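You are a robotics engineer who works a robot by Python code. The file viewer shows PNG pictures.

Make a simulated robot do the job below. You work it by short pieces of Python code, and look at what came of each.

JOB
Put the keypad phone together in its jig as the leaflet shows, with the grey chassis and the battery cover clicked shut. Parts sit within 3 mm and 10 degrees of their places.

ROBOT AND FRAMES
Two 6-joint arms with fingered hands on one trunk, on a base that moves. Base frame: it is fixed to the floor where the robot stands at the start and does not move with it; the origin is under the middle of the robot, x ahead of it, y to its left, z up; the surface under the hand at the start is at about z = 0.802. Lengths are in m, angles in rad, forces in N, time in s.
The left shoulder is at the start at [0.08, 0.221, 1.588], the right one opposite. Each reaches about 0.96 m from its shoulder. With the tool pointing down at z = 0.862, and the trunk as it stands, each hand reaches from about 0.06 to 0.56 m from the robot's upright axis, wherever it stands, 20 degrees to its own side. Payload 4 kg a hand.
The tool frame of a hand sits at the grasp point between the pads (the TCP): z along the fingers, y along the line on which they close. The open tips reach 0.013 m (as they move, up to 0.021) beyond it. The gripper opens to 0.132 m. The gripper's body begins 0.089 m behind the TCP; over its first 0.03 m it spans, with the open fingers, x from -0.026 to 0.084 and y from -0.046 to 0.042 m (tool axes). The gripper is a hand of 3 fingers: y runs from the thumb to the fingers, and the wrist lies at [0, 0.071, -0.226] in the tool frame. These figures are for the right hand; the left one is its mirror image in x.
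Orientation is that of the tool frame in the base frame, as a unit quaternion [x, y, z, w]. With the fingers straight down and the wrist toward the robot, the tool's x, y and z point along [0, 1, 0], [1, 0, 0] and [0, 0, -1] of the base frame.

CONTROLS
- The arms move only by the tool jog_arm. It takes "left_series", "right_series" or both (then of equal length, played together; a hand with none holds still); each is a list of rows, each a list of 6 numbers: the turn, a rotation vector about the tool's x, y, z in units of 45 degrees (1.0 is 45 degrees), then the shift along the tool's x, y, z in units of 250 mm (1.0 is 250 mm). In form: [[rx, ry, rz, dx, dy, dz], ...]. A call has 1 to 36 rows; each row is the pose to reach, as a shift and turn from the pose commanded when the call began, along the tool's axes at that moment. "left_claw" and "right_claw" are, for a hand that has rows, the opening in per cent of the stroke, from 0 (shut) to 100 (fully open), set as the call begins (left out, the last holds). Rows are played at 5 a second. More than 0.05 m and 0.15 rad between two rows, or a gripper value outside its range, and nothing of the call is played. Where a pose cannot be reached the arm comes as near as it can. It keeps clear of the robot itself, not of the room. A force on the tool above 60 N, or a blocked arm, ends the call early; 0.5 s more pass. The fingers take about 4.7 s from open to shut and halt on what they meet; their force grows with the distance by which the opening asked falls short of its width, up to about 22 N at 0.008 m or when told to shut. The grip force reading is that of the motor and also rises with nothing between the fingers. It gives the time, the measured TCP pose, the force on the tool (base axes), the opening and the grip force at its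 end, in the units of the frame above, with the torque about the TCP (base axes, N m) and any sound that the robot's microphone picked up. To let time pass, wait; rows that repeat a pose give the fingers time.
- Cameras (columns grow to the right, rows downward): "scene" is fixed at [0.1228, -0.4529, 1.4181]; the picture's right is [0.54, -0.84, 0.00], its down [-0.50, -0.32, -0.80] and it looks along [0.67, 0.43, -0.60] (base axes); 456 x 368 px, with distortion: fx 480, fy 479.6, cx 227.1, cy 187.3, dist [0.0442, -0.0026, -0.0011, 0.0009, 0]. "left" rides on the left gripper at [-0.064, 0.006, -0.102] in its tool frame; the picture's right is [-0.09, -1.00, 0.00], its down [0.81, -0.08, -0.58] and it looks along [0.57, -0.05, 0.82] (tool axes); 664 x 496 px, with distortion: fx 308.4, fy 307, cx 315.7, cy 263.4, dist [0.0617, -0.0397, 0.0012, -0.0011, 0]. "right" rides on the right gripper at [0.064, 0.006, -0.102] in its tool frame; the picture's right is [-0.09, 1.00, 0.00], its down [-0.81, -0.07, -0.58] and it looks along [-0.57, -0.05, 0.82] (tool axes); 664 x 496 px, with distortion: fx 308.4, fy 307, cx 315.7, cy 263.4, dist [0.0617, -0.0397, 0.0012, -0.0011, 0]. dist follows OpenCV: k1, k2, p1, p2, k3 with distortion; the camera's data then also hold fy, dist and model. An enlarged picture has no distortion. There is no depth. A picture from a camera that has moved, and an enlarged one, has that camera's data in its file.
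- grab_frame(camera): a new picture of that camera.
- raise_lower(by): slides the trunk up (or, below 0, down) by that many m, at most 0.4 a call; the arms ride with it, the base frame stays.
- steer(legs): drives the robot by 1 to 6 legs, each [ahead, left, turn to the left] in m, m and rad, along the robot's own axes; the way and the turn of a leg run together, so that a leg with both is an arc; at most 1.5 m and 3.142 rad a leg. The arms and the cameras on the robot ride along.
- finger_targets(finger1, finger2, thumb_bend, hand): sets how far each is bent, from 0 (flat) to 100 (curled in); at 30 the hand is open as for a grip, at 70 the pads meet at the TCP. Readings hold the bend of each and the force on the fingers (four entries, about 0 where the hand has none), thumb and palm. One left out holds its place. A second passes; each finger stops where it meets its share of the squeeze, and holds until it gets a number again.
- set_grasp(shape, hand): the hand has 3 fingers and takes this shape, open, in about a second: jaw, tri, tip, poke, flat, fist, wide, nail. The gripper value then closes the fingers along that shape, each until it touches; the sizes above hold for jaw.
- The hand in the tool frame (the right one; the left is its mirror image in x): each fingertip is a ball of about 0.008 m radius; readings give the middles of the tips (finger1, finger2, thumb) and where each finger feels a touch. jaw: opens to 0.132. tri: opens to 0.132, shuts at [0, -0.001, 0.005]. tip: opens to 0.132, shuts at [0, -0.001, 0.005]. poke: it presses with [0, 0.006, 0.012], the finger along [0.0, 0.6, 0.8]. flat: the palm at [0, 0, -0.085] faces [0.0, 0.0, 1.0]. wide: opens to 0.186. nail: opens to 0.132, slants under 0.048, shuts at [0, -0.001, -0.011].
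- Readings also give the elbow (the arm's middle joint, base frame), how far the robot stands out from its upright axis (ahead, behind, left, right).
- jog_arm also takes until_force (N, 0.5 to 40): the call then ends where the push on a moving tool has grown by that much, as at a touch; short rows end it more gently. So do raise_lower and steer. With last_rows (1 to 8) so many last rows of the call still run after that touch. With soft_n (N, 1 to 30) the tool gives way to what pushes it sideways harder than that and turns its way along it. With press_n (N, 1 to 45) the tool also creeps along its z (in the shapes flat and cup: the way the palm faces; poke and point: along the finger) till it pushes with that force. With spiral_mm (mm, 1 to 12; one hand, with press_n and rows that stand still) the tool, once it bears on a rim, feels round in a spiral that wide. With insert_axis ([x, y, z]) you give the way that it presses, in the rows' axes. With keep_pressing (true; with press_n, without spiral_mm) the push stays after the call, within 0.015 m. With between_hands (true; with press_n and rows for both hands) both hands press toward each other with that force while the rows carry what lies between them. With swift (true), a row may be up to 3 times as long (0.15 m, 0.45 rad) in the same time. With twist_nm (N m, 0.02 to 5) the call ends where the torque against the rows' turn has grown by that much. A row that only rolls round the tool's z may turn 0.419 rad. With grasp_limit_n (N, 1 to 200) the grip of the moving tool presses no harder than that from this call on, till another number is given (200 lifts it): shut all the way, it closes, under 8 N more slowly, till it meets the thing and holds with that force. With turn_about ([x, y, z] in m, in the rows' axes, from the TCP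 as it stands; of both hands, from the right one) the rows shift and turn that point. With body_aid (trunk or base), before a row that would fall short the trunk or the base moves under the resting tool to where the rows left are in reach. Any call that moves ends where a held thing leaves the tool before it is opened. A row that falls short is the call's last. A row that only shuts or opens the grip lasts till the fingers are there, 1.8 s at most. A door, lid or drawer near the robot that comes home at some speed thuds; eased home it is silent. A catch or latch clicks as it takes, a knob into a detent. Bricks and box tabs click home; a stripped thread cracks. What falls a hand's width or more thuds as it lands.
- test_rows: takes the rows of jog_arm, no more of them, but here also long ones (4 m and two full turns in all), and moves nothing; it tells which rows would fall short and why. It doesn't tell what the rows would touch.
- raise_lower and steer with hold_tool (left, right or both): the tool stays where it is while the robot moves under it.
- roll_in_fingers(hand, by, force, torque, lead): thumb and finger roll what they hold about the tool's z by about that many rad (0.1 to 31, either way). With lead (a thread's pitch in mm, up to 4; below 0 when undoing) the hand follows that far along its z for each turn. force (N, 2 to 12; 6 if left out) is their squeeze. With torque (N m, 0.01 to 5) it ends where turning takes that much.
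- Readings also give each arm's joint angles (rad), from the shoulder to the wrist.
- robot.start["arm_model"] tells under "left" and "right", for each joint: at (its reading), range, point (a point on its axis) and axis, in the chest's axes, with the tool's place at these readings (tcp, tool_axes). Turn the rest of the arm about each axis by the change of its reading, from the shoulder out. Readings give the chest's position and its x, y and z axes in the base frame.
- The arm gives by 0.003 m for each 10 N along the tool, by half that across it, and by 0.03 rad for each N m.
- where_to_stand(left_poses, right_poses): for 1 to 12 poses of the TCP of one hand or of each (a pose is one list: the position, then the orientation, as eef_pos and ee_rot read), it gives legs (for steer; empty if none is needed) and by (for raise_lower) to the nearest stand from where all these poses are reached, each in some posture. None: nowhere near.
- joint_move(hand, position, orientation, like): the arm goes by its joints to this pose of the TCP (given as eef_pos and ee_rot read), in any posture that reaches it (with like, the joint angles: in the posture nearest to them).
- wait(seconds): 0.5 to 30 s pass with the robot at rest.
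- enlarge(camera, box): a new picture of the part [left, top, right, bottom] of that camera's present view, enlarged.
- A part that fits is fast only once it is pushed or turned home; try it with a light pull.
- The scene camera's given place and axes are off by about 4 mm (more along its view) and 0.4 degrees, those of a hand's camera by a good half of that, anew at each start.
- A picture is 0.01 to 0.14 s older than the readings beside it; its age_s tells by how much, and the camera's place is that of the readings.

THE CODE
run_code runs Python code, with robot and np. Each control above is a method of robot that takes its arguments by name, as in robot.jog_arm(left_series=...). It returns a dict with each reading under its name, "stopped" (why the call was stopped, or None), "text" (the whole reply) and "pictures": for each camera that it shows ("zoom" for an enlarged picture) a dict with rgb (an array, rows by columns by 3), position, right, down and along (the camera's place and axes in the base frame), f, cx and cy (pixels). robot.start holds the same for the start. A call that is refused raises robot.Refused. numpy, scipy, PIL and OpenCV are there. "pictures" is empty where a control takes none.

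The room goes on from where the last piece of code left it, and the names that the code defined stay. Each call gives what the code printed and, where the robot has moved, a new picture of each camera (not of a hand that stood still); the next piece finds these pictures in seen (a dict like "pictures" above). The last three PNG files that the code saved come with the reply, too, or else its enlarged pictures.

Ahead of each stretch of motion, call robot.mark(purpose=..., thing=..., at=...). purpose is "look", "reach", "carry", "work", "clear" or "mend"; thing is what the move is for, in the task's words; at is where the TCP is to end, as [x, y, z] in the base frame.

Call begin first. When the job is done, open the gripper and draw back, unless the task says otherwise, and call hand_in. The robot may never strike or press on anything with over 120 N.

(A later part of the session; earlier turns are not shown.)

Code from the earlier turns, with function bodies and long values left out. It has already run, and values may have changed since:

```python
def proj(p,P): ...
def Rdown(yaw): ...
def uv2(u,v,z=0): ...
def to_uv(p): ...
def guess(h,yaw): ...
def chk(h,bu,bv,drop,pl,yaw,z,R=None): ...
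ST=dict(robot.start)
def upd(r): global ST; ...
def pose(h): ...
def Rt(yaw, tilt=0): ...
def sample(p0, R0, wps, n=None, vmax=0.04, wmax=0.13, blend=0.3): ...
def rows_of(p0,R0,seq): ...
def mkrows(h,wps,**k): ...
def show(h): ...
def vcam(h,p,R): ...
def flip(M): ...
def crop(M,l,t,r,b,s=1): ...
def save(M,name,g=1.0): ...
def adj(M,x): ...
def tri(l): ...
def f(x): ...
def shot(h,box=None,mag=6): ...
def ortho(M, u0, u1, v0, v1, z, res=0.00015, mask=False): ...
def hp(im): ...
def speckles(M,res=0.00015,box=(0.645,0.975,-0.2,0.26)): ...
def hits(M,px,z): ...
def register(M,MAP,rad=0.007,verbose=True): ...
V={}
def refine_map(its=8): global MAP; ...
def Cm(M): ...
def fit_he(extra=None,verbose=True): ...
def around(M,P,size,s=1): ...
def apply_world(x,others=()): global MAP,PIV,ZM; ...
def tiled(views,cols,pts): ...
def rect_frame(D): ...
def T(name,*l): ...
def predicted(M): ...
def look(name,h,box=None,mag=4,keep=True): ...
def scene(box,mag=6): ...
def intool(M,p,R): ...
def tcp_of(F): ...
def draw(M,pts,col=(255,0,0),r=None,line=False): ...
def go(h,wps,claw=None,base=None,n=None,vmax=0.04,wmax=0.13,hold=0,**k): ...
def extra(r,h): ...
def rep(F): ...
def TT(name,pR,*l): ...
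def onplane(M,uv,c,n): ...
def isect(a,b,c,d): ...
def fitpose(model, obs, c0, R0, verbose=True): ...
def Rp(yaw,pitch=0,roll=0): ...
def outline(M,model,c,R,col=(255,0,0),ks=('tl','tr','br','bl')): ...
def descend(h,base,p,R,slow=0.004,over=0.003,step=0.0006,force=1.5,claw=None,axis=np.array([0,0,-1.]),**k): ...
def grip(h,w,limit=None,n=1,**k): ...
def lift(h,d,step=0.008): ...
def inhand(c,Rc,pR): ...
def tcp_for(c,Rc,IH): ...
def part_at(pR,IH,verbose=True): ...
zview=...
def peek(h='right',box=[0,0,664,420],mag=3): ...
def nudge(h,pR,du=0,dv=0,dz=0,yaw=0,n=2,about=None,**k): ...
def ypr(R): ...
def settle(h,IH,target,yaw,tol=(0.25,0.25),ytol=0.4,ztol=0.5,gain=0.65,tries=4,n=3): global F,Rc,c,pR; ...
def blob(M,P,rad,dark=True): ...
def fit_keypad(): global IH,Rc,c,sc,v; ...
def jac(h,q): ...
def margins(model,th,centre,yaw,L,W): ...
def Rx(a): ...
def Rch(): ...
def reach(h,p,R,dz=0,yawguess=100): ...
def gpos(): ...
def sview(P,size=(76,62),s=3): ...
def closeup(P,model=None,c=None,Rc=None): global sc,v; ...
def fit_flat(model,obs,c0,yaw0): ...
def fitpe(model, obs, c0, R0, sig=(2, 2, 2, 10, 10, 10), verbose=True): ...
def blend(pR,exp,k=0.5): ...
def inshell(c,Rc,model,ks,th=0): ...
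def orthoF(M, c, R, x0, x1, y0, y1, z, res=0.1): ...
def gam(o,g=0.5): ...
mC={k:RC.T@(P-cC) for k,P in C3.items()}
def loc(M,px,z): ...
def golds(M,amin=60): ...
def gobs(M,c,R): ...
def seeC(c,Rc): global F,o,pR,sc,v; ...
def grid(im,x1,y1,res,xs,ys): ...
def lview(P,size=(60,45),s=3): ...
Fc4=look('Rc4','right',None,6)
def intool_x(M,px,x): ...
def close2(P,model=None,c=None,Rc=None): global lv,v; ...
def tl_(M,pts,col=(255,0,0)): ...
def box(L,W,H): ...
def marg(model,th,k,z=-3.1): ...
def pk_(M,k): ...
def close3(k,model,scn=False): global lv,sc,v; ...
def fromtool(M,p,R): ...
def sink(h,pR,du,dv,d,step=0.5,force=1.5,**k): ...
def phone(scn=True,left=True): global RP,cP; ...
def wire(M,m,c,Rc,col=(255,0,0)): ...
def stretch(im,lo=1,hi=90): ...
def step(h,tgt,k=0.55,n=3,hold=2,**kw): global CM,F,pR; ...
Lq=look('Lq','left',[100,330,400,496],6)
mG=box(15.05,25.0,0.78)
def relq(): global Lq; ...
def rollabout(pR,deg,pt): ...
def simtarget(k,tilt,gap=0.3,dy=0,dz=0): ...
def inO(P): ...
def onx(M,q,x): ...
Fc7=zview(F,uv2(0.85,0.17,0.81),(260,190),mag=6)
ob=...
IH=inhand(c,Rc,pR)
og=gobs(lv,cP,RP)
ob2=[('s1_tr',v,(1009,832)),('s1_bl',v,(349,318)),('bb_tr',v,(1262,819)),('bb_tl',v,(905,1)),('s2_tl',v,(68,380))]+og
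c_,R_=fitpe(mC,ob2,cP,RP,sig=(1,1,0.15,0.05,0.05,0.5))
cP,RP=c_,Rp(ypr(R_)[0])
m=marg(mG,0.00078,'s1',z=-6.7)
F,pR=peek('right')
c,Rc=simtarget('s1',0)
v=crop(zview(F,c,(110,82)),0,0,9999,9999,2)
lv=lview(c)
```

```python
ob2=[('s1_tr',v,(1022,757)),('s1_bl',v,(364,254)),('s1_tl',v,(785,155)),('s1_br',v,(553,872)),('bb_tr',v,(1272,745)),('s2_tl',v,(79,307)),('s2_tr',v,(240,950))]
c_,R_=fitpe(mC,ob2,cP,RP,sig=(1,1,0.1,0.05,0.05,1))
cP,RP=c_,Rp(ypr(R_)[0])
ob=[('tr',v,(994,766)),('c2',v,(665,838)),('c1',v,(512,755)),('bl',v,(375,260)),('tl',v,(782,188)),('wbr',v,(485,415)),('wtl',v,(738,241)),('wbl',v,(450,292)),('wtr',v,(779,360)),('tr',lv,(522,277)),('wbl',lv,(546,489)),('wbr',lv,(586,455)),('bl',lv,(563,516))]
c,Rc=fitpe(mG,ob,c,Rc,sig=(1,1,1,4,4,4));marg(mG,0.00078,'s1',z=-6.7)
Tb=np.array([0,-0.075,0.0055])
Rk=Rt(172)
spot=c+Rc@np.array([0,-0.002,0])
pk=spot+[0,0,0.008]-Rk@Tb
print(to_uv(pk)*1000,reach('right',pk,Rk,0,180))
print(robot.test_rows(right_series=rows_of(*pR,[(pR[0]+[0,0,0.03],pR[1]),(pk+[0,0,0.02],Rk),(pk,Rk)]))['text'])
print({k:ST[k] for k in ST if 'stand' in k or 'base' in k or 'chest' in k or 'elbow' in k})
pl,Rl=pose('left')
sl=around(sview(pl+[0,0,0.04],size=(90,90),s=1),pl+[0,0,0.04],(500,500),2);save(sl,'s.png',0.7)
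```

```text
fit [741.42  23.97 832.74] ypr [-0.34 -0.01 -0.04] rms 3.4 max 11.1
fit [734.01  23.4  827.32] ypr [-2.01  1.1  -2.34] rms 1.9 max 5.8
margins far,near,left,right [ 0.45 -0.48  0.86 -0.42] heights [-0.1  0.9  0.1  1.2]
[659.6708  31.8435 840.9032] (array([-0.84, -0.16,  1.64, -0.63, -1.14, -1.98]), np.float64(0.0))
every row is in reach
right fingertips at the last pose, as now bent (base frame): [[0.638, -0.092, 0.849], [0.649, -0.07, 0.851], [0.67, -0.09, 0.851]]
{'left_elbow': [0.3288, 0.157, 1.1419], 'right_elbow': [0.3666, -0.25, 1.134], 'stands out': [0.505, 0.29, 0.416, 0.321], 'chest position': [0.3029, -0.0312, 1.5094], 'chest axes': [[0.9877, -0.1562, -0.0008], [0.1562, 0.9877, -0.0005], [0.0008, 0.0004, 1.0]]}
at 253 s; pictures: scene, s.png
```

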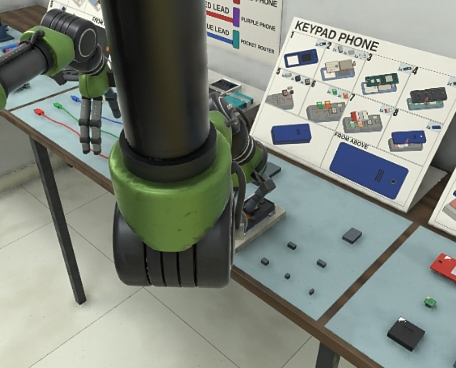

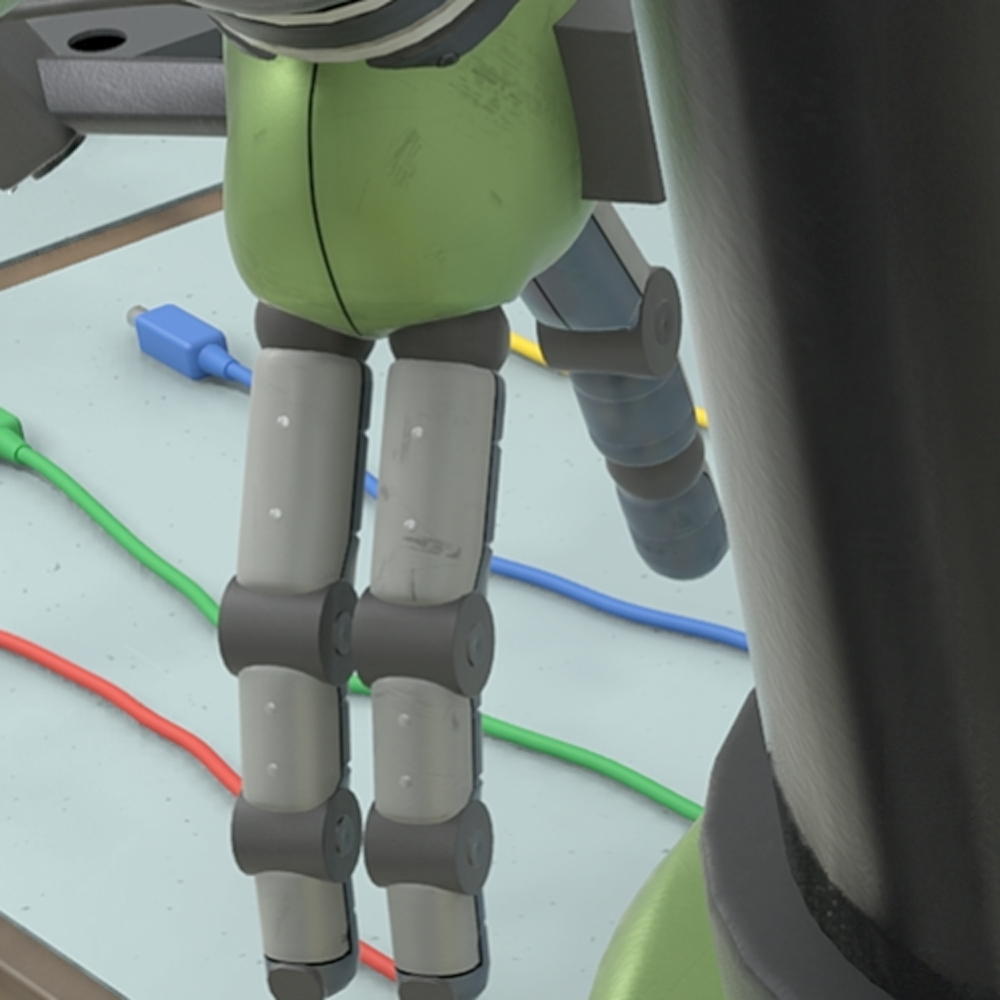

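```python
cS,RS=c,Rc
Rk=Rt(172)@Rx(8)
pk=spot+[0,0,0.008]-Rk@Tb
robot.mark(purpose='mend',thing='orange SIM card (press it off the rim into its slot)',at=list(map(float,pk)))
p1=pR[0]+uv2(-0.002,0,0.009)
wps=[(p1+uv2(-0.012,0,0.024),pR[1],0.005),(pk+[0,0,0.03],Rk,0.006),(pk+[0,0,0.016],Rk,0.003)]
rows=rows_of(*pR,sample(p1,pR[1],wps));tx=robot.test_rows(right_series=rows)['text'];print(len(rows),tx)
if 'every row' in tx:
    r=go('right',[(p1,pR[1])],base=pR,n=2)
    r=go('right',wps,base=(p1,pR[1]),claw=0.132)
    F,pR=peek('right');tg=(pk+[0,0,0.016],Rk);print('err',(to_uv(pR[0]-tg[0])*1000).round(2));CM=blend(pR,tg,0.3)
    Pb=pR[0]+pR[1]@Tb
    v=crop(zview(F,Pb-[0,0,0.008],(170,150)),0,0,9999,9999,1.2);save(draw(outline(v,mG,cS,RS),[Pb],(255,255,0)),'v.png',0.7)
    relq();lv=lview(Pb-[0,0,0.012],(70,70),2.4);save(draw(outline(lv,mG,cS,RS),[Pb],(255,255,0)),'l.png',0.6)
```

```text
23 every row is in reach
right fingertips at the last pose, as now bent (base frame): [[0.637, -0.092, 0.852], [0.648, -0.07, 0.855], [0.668, -0.089, 0.859]]
right t 254.4 uvz [0.7322 0.0228 0.8367] yaw 169.01 zaxis [ 0.017   0.0027 -0.9999] F [-0.3, -1.0, 0.3] T [0.02, 0.02, -0.03] w 0.0116 gf 0.0 [0.1, 0.1, 0.1, 0.1, 0.0, 0.1] stopped None
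  tips [[0.0121, 0.0143, -0.0103], [-0.0118, 0.0136, -0.0117], [0.0, -0.015, -0.0114]] bend [71.0, 72.0, 52.0] q [-0.688, -0.045, 0.0, 1.518, -0.625, -1.068, -2.046]
right t 259.4 uvz [0.6611 0.0318 0.8442] yaw 171.87 zaxis [ 0.1415 -0.0257 -0.9896] F [-0.1, 0.6, 0.2] T [-0.02, -0.02, 0.01] w 0.1309 gf 0.0 [0.0, 0.1, 0.0, 0.0, 0.0, 0.0] stopped None
  tips [[0.0126, 0.0741, 0.0054], [-0.0121, 0.0745, 0.0053], [-0.0003, -0.0756, 0.0047]] bend [30.0, 30.0, 31.0] q [-0.93, -0.199, 0.0, 1.656, -0.817, -1.147, -1.82]
reg 121 96 rms px 0.15 [-0.6 -0.  -0.6 -1.7 -0.   2.1]
seen tcp [660.85  32.33 845.1 ] yaw 172.08 zaxis [ 0.1398 -0.027  -0.9898] minus reading [-0.28  0.55  0.9 ]
err [ 1.21  0.48 -1.31]
reg 275 213 rms px 0.19 [ 0.1 -1.2  0.9  0.1  0.4  1.9]
at 259 s; pictures: scene, right, v.png, l.png
```

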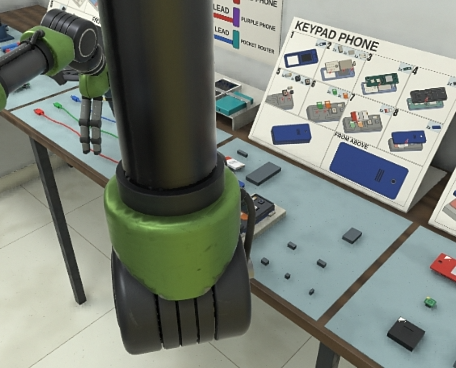

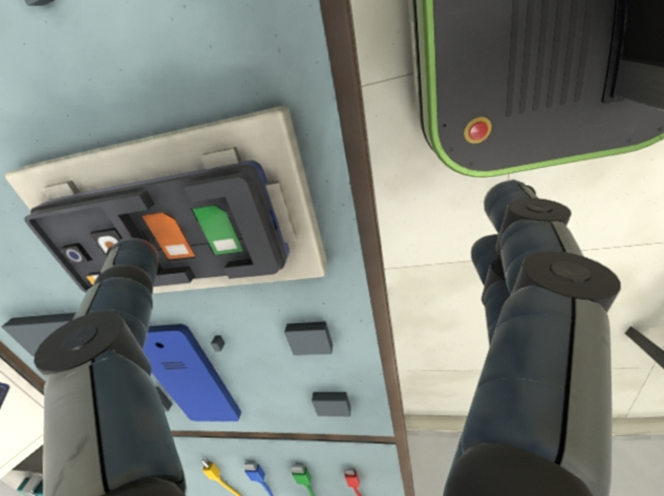

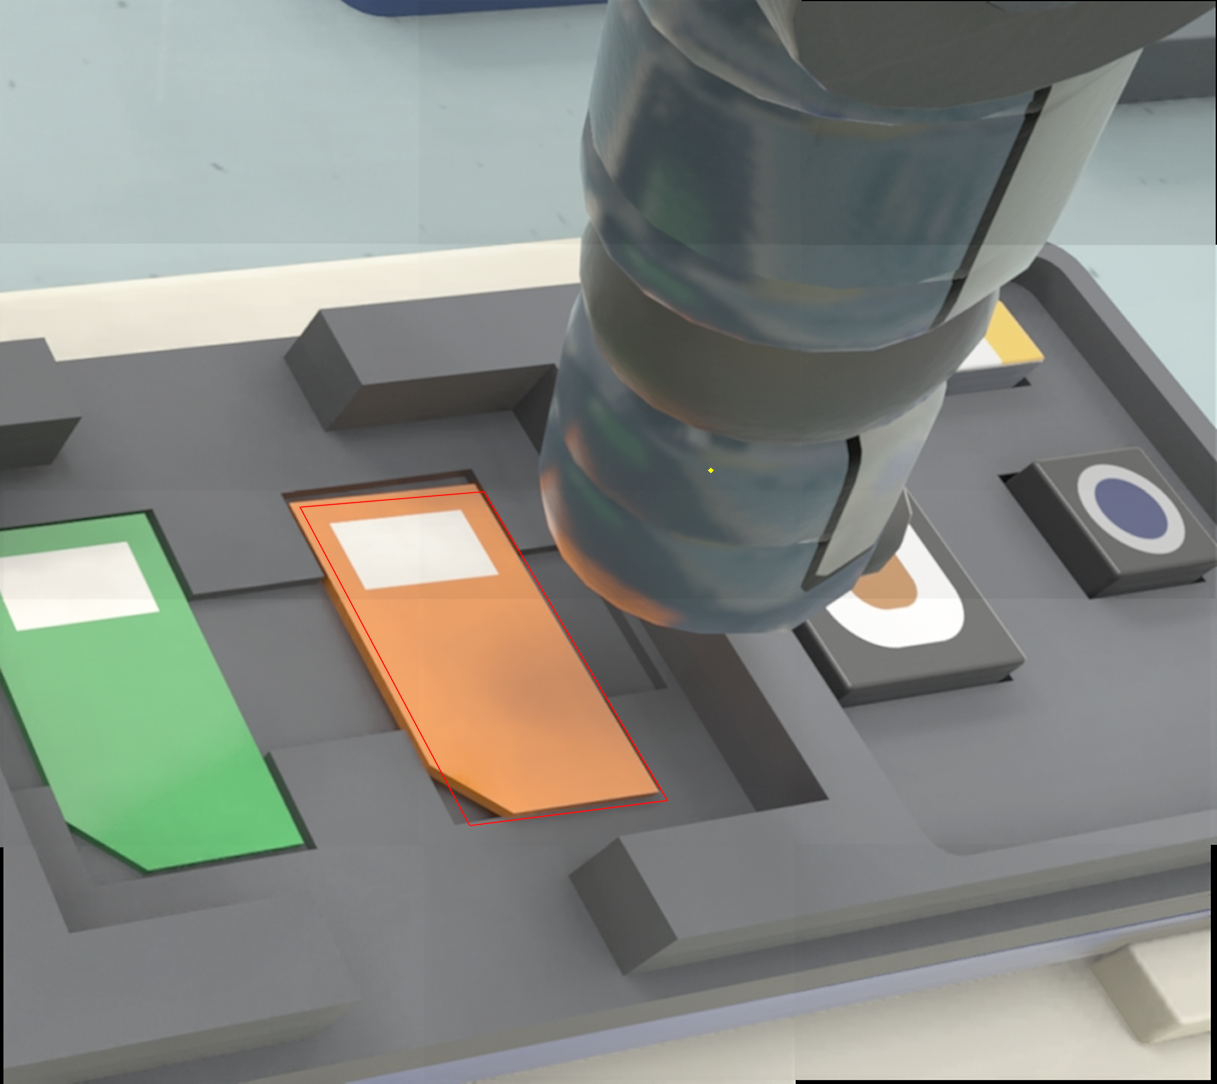

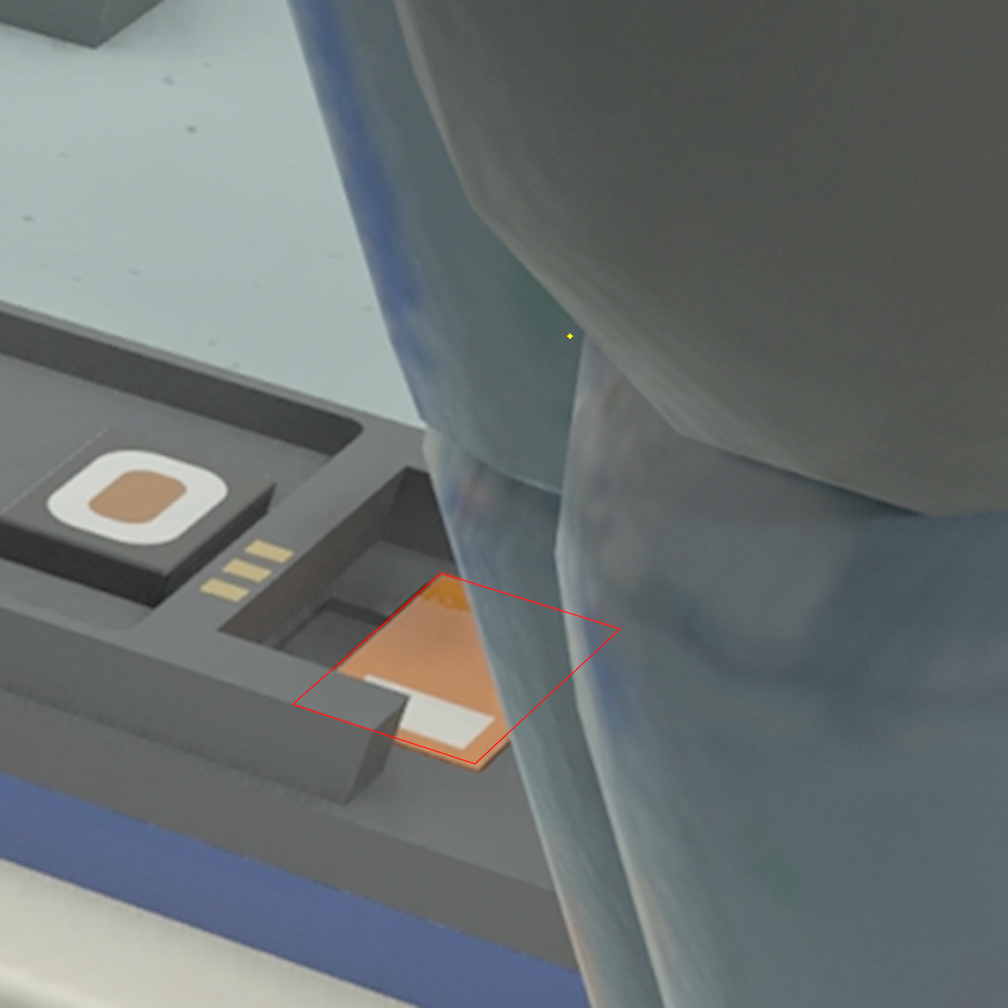

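```python
spot=cS+RS@np.array([-0.0005,-0.003,0]);pk=spot+[0,0,0.008]-Rk@Tb
r=descend('right',CM,pk,Rk,slow=0.003,over=0.004,step=0.0007,force=2.0)
F,pR=peek('right');Pb=pR[0]+pR[1]@Tb;print('ball in chassis frame',(RP.T@(Pb-cP)*1000).round(2))
v=crop(zview(F,Pb-[0,0,0.006],(130,120)),0,0,9999,9999,1.5);save(draw(outline(v,mG,cS,RS),[Pb],(255,255,0)),'v.png',0.7)
lv=lview(Pb-[0,0,0.006]);save(draw(outline(lv,mG,cS,RS),[Pb],(255,255,0)),'l.png',0.6)
```

```text
right t 262.8 uvz [0.6608 0.0302 0.8281] yaw 171.84 zaxis [ 0.1428 -0.0186 -0.9896] F [1.0, -0.3, 1.3] T [-0.02, -0.11, 0.02] w 0.1316 gf 0.1 [0.0, 0.1, 0.0, 0.1, 1.6, 0.0] stopped stopped in row 14 (right hand): the force on the tool changed by as much as was asked; the commanded pose now lies on the row's line, as far along as the tool got
  tips [[0.0126, 0.0741, 0.0054], [-0.0121, 0.0745, 0.0053], [-0.0003, -0.0756, 0.0047]] bend [30.0, 30.0, 30.0] q [-0.93, -0.199, 0.0, 1.609, -0.834, -1.105, -1.773]
  ! right_touch: [-, -, [-0.0002, -0.073, 0.0126]]
  ! stopped in row 14 (right hand): the force on the tool changed by as much as was asked; the commanded pose now lies on the row's line, as far along as the tool got
reg 87 71 rms px 0.15 [-0.5 -0.4 -0.4  1.  -1.1  1.4]
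seen tcp [659.24  30.83 829.22] yaw 172.02 zaxis [ 0.1439 -0.0163 -0.9895] minus reading [-1.56  0.63  1.12]
ball in chassis frame [-7.88 -3.58  1.9 ]
at 263 s; pictures: scene, right, v.png, l.png
```

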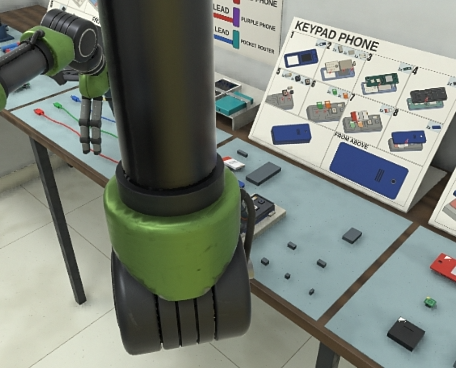

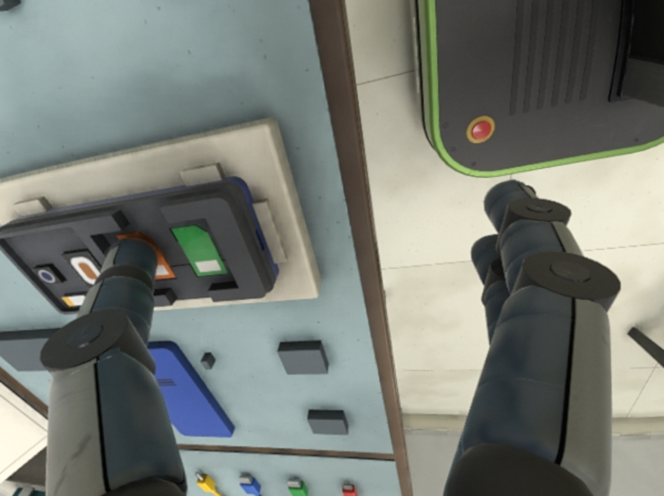

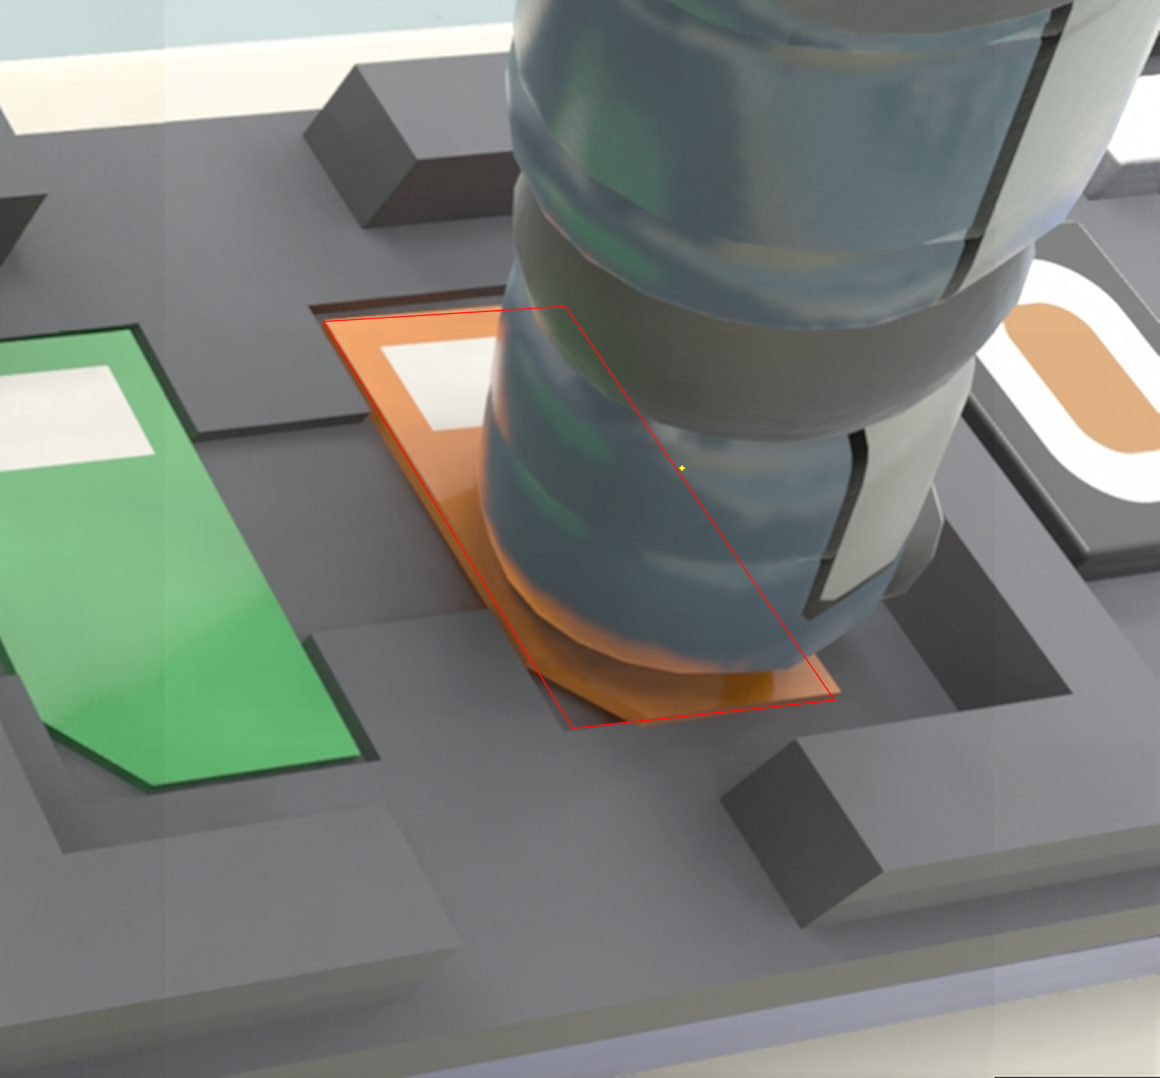

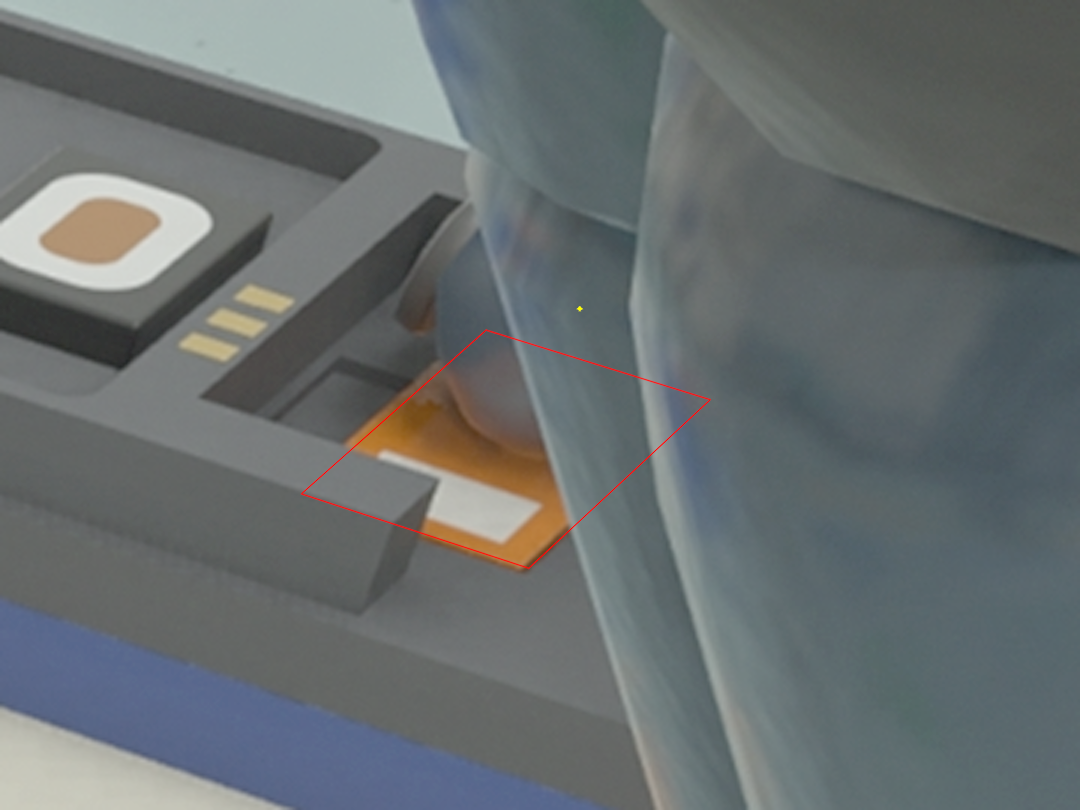

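```python
r=nudge('right',pR,du=0.2,dv=2.0,dz=-0.4,n=4,hold=1,press_n=2.0)
F,pR=peek('right');Pb=pR[0]+pR[1]@Tb;print('ball in chassis frame',(RP.T@(Pb-cP)*1000).round(2))
v=crop(zview(F,Pb-[0,0,0.006],(130,120)),0,0,9999,9999,1.5);save(v,'v.png',0.7)
lv=lview(Pb-[0,0,0.006]);save(lv,'l.png',0.6)
```

```text
right t 263.9 uvz [0.6607 0.0333 0.8281] yaw 171.84 zaxis [ 0.1413 -0.0172 -0.9898] F [-0.2, -0.1, 0.9] T [-0.05, -0.11, -0.03] w 0.1316 gf 0.1 [0.1, 0.1, 0.0, 0.0, 1.5, 0.0] stopped None
  tips [[0.0126, 0.0741, 0.0054], [-0.0121, 0.0745, 0.0053], [-0.0003, -0.0756, 0.0047]] bend [30.0, 30.0, 27.0] q [-0.932, -0.194, 0.0, 1.604, -0.833, -1.108, -1.772]
  ! right_touch: [-, -, [-0.0001, -0.0742, 0.0119]]
reg 84 72 rms px 0.17 [-0.  -0.1  0.1 -0.8 -0.3  2.4]
seen tcp [659.7   32.8  828.98] yaw 171.92 zaxis [ 0.1425 -0.0163 -0.9897] minus reading [-1.04 -0.54  0.88]
ball in chassis frame [-7.44 -1.74  1.55]
at 264 s; pictures: scene, v.png, l.png
```

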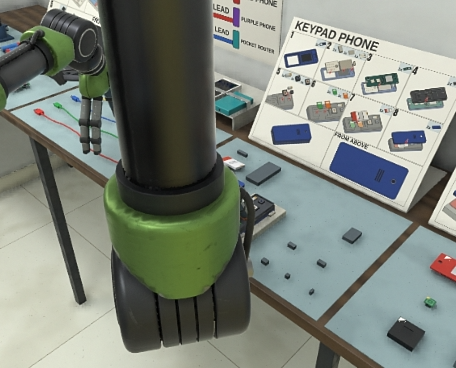

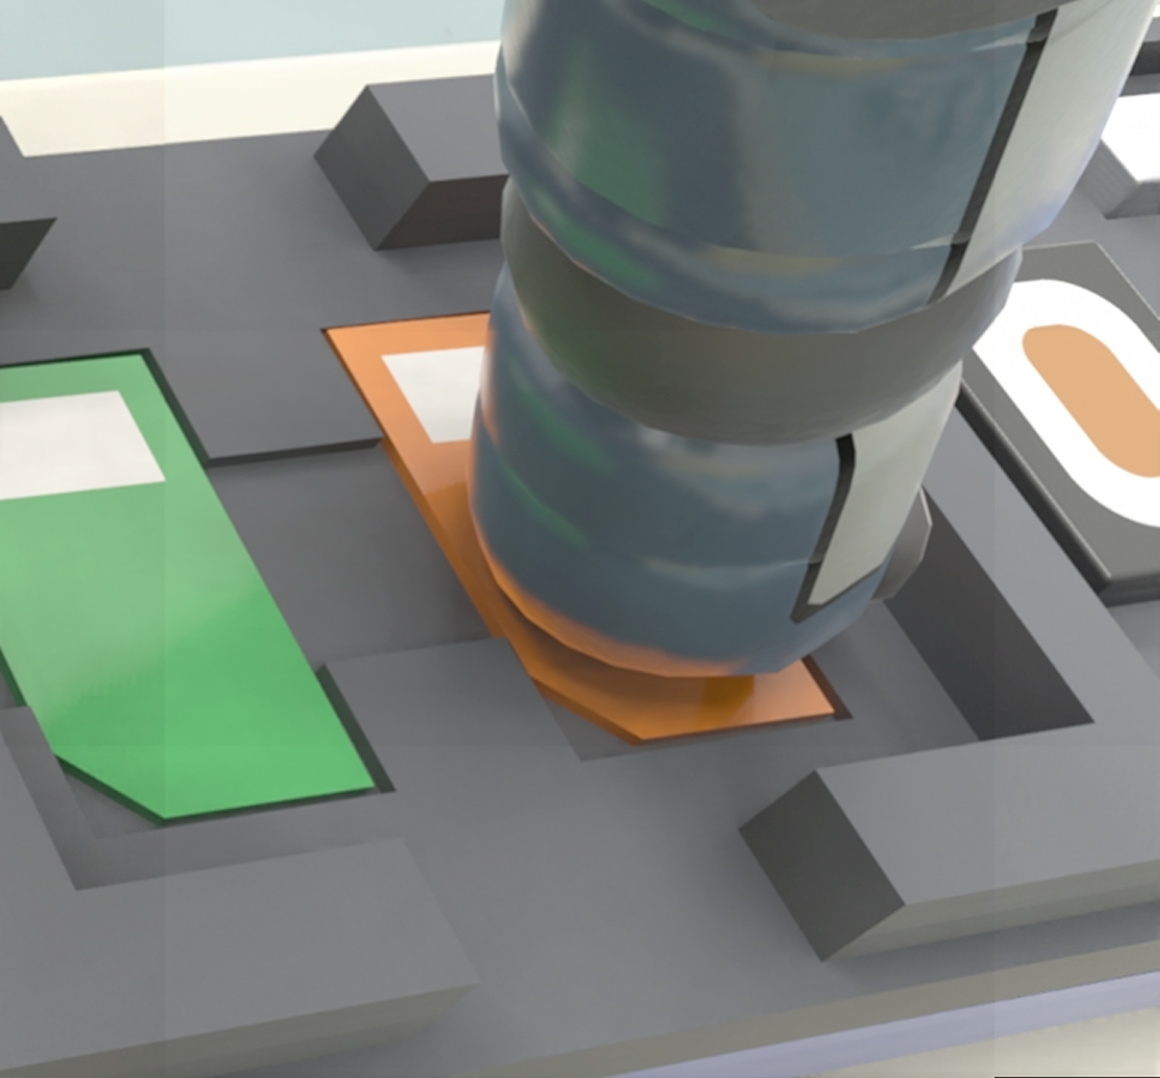

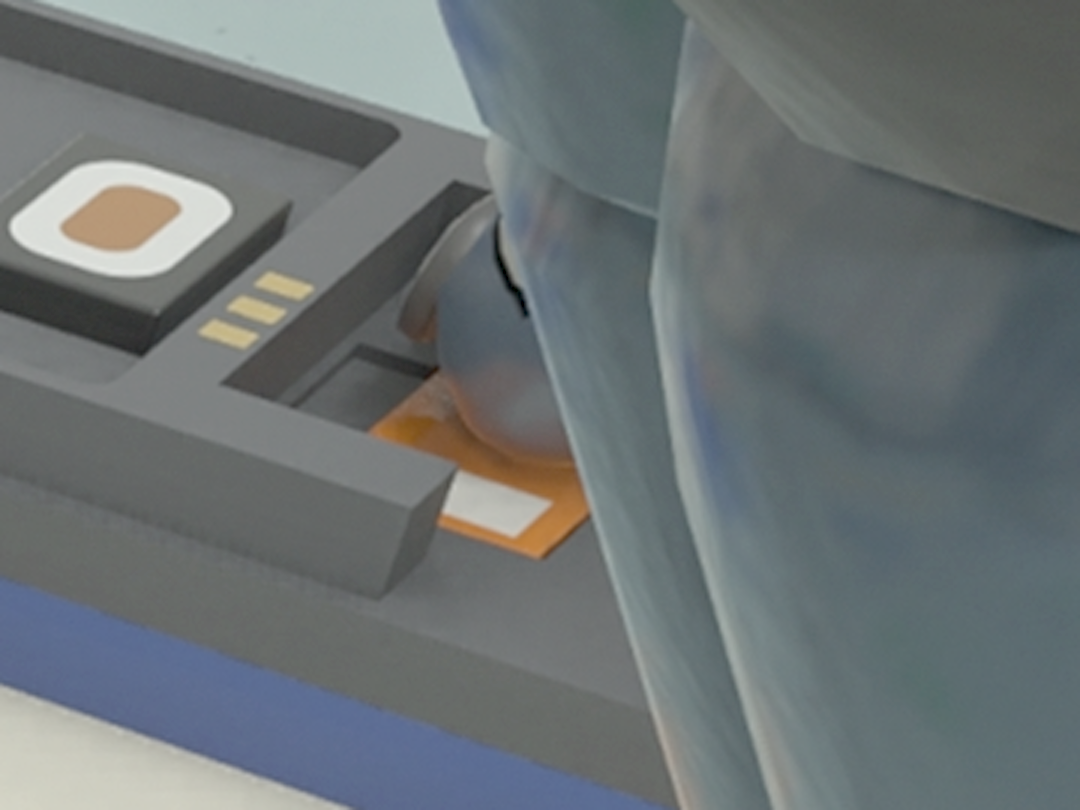

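```python
PB=uv2(0.873,0.182,0.81)
lb=around(zview(Lq,PB,(100,80)),PB,(600,480),2.2);save(lb,'l.png',0.8)
b7=around(Fc7,PB,(800,600),1.7);save(b7,'v.png',0.8)
b4=around(Fc4,PB,(800,600),1.7);save(b4,'z.png',0.8)
```

```text
at 264 s; pictures: l.png, v.png, z.png
```

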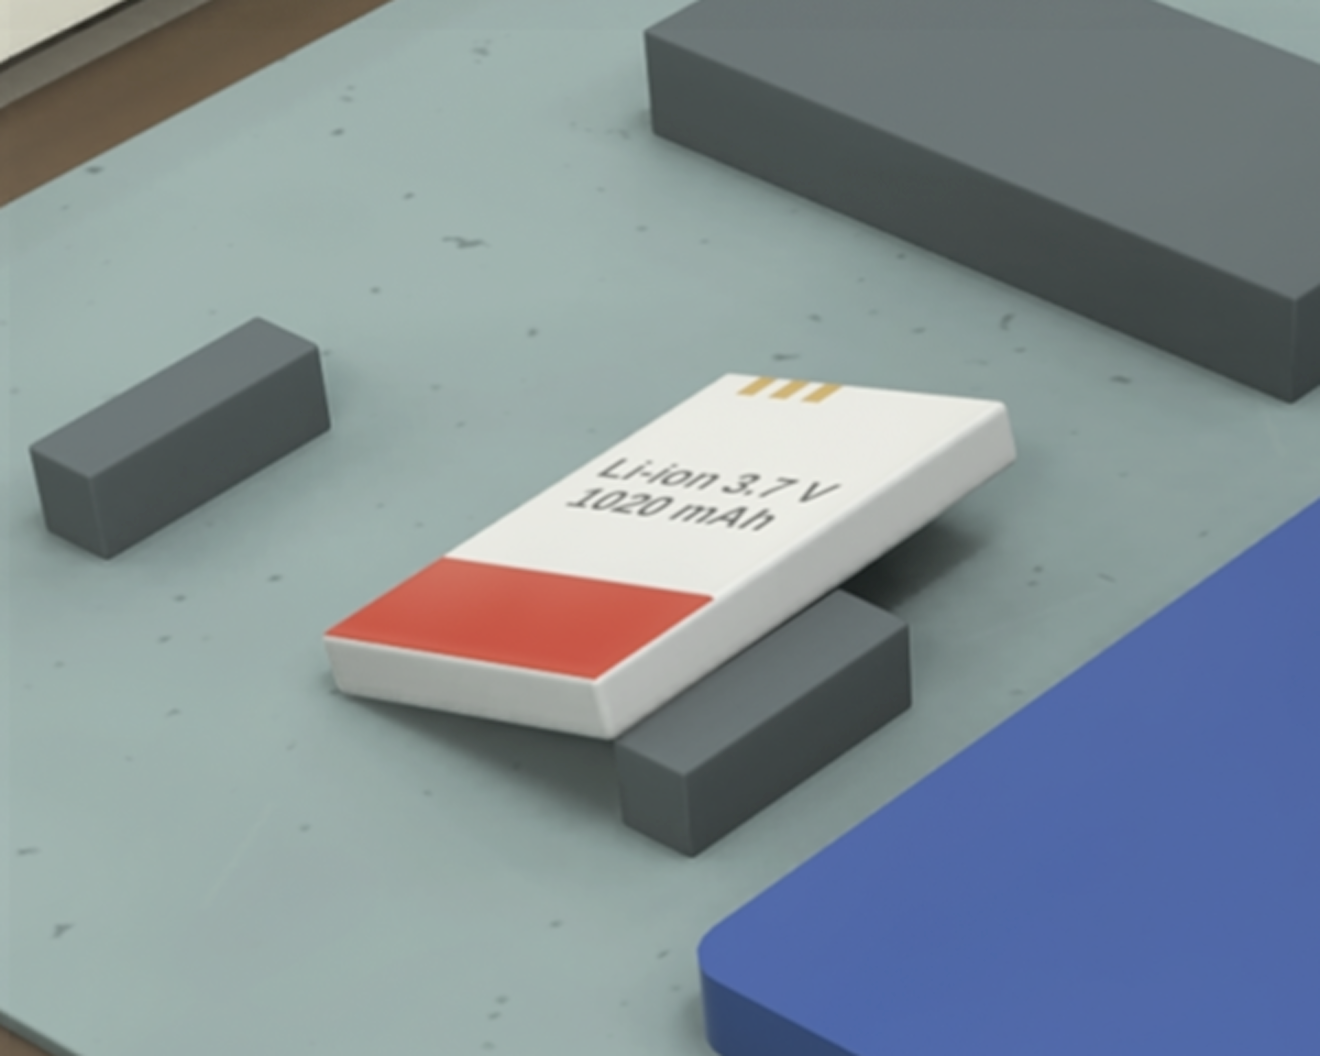

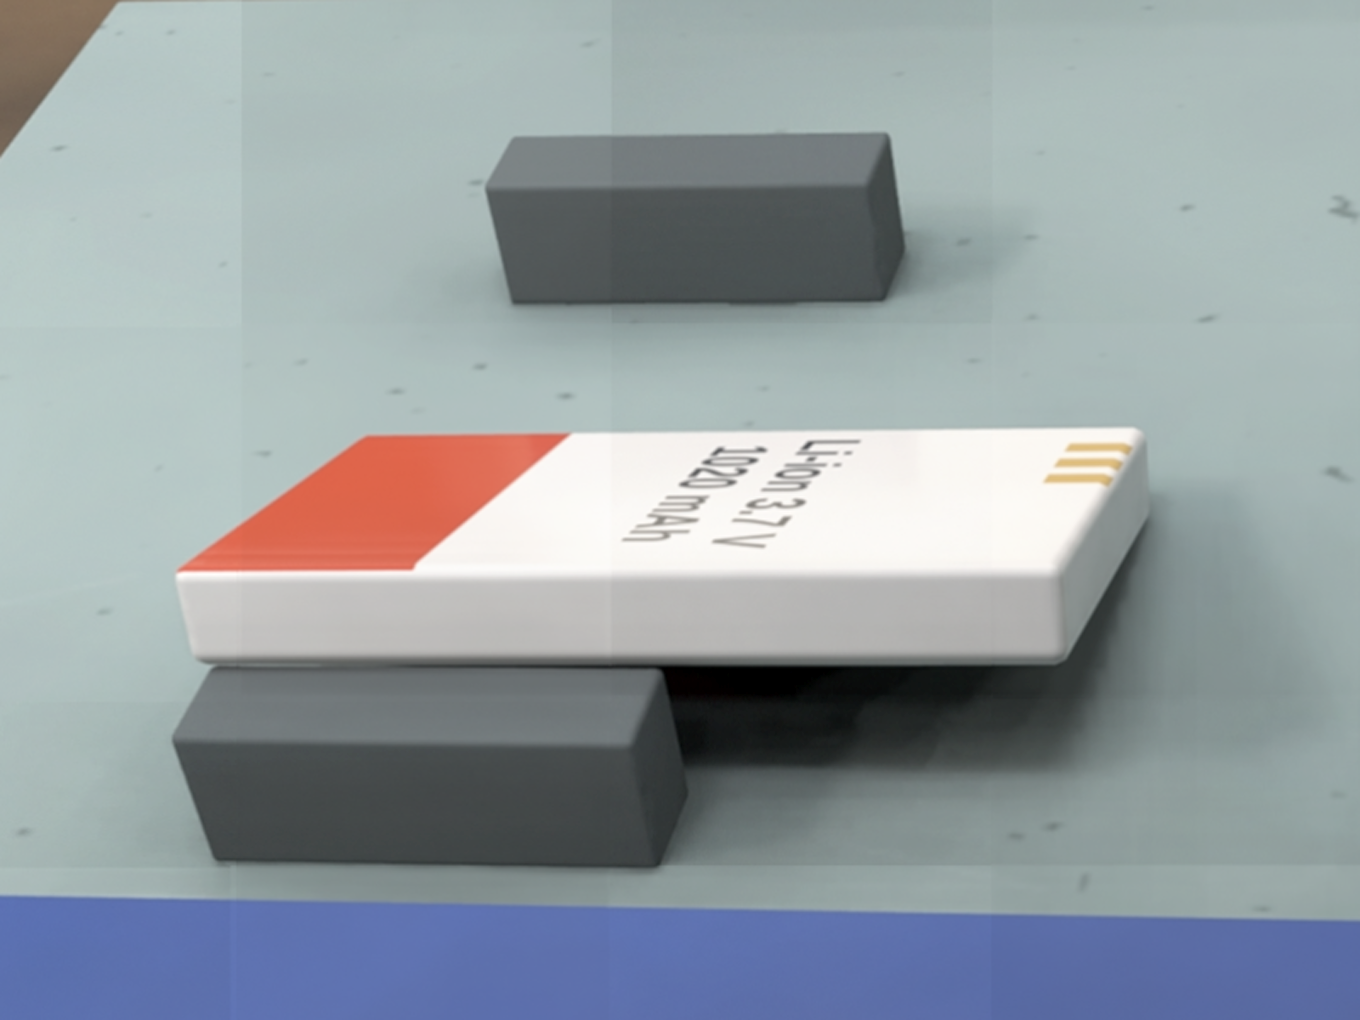

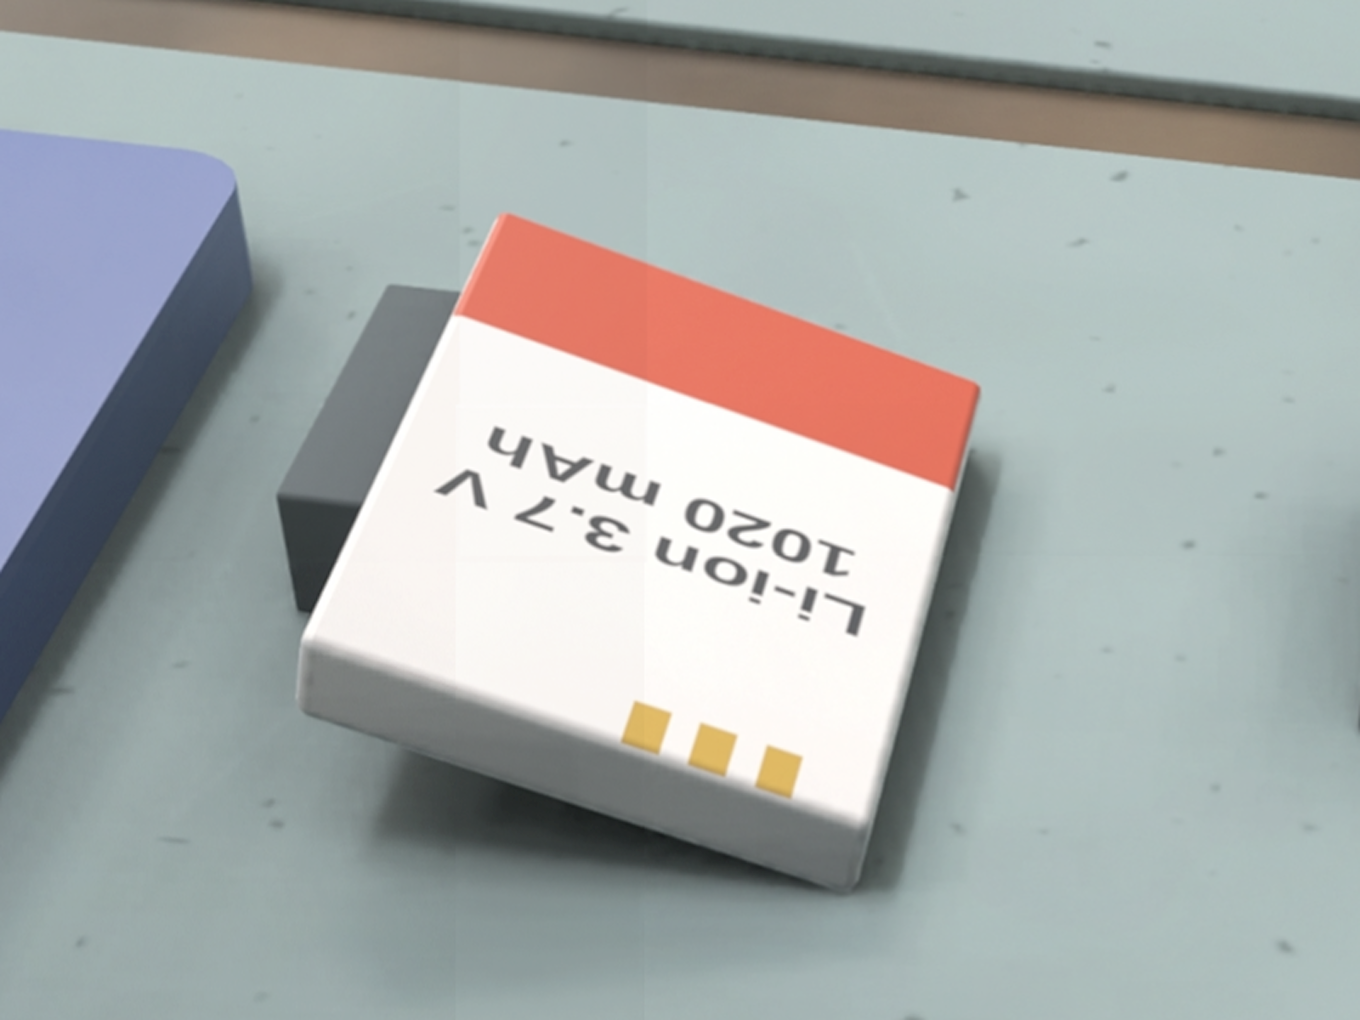

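```python
px={'tl':[(727,372),(1143,427),(869,820)],'tr':[(1005,401),(1060,572),(302,640)],'br':[(596,681),(176,571),(501,211)],'bl':[(322,636),(364,436),(982,385)],
'ztr':[(1018,459),(1066,665),(298,712)],'zbr':[(611,741),(197,662),None],'rl':[(443,557),(572,433),(953,490)],'rr':[(714,598),(412,570),(454,314)],'ga':[(737,394),(1070,444),(802,757)],'gb':[(823,403),(1043,483),(635,701)]}
QB={k:T(k,*[(M,q) for M,q in zip((lb,b7,b4),qs) if q]) for k,qs in px.items()}
ex=(QB['tl']+QB['tr']-QB['bl']-QB['br'])/2;ey=(QB['tl']+QB['bl']-QB['tr']-QB['br'])/2
print(np.linalg.norm(ex),np.linalg.norm(ey));ex/=np.linalg.norm(ex);ez=np.cross(ex,ey);ez/=np.linalg.norm(ez);ey=np.cross(ez,ex)
RB=np.stack([ex,ey,ez],1);cB=sum(QB[k] for k in('tl','tr','bl','br'))/4;print(to_uv(cB)*1000,ypr(RB))
def inB(P): return (RB.T@(P-cB)*1000).round(2)
for k in QB: print(k,inB(QB[k]))
for n,a,b in [('nb near-left',(686,773),(174,741)),('nb near-right',(909,625),(632,746)),('nb far-left',(614,740),(212,667)),('fb near-left',(90,477),(486,186)),('fb near-right',(319,347),(868,184)),('fb far-left',(29,447),(514,137)),('fb far-right',(259,316),(889,132))]:
    print(inB(T(n,(lb,a),(b7,b))))
PC=uv2(0.807,0.165,0.806)
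lc=around(zview(Lq,PC,(130,100)),PC,(780,600),1.7);save(lc,'l.png',0.8)
c7=around(Fc7,PC,(1600,800),0.9);save(c7,'v.png',0.8)
c5=around(V['Rv119'],PC,(900,900),1.4);save(c5,'z.png',0.8)
```

```text
tl [889.29 155.71 807.04] res [0.5, 0.7, 0.7] 
tr [856.86 155.1  815.04] res [2.4, 2.2, 2.0] 
br [856.19 207.52 815.1 ] res [1.4, 2.0, 0.9] 
bl [888.6  207.91 806.82] res [1.8, 2.6, 0.2] 
ztr [855.67 155.11 810.33] res [1.1, 3.0, 1.4] 
zbr [855.24 207.59 810.18] res [1.0, 1.4] 
rl [888.58 193.43 807.08] res [2.2, 1.8, 2.2] 
rr [856.43 193.14 815.2 ] res [0.2, 0.5, 0.2] 
ga [884.62 159.56 808.25] res [0.7, 0.8, 0.5] 
gb [874.66 159.34 810.8 ] res [2.5, 1.9, 2.6] 
0.052313949733392276 0.03342969450261815
[872.7342 181.5614 810.9978] [-89.2552  -0.0856 -14.0928]
tl [26.06 16.71  0.07]
tr [ 26.26 -16.71  -0.07]
br [-26.16 -16.72   0.07]
bl [-26.15  16.72  -0.07]
ztr [ 26.23 -16.71  -4.93]
zbr [-26.25 -16.45  -4.93]
rl [-11.67  16.46   0.12]
rr [-11.78 -16.69   0.16]
ga [22.15 11.92  0.12]
gb [22.24  1.64  0.17]
nb near-left [847.82 206.74 809.75] res [0.7, 1.0] 
[-25.5  -23.55  -7.16]
nb near-right [847.77 179.17 809.56] res [1.3, 1.8] 
[  2.06 -23.89  -7.48]
nb far-left [855.58 206.91 809.74] res [0.4, 0.6] 
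[-25.57 -16.02  -5.28]
fb near-left [917.65 206.47 809.8 ] res [1.0, 1.3] 
[-24.32  44.16   9.88]
fb near-right [917.42 178.82 809.69] res [1.0, 1.4] 
[ 3.32 43.62  9.6 ]
fb far-left [925.4  206.45 809.76] res [0.9, 1.2] 
[-24.2   51.68  11.74]
fb far-right [925.06 178.74 809.89] res [0.4, 0.5] 
[ 3.5  50.99 11.65]
at 264 s; pictures: l.png, v.png, z.png
```

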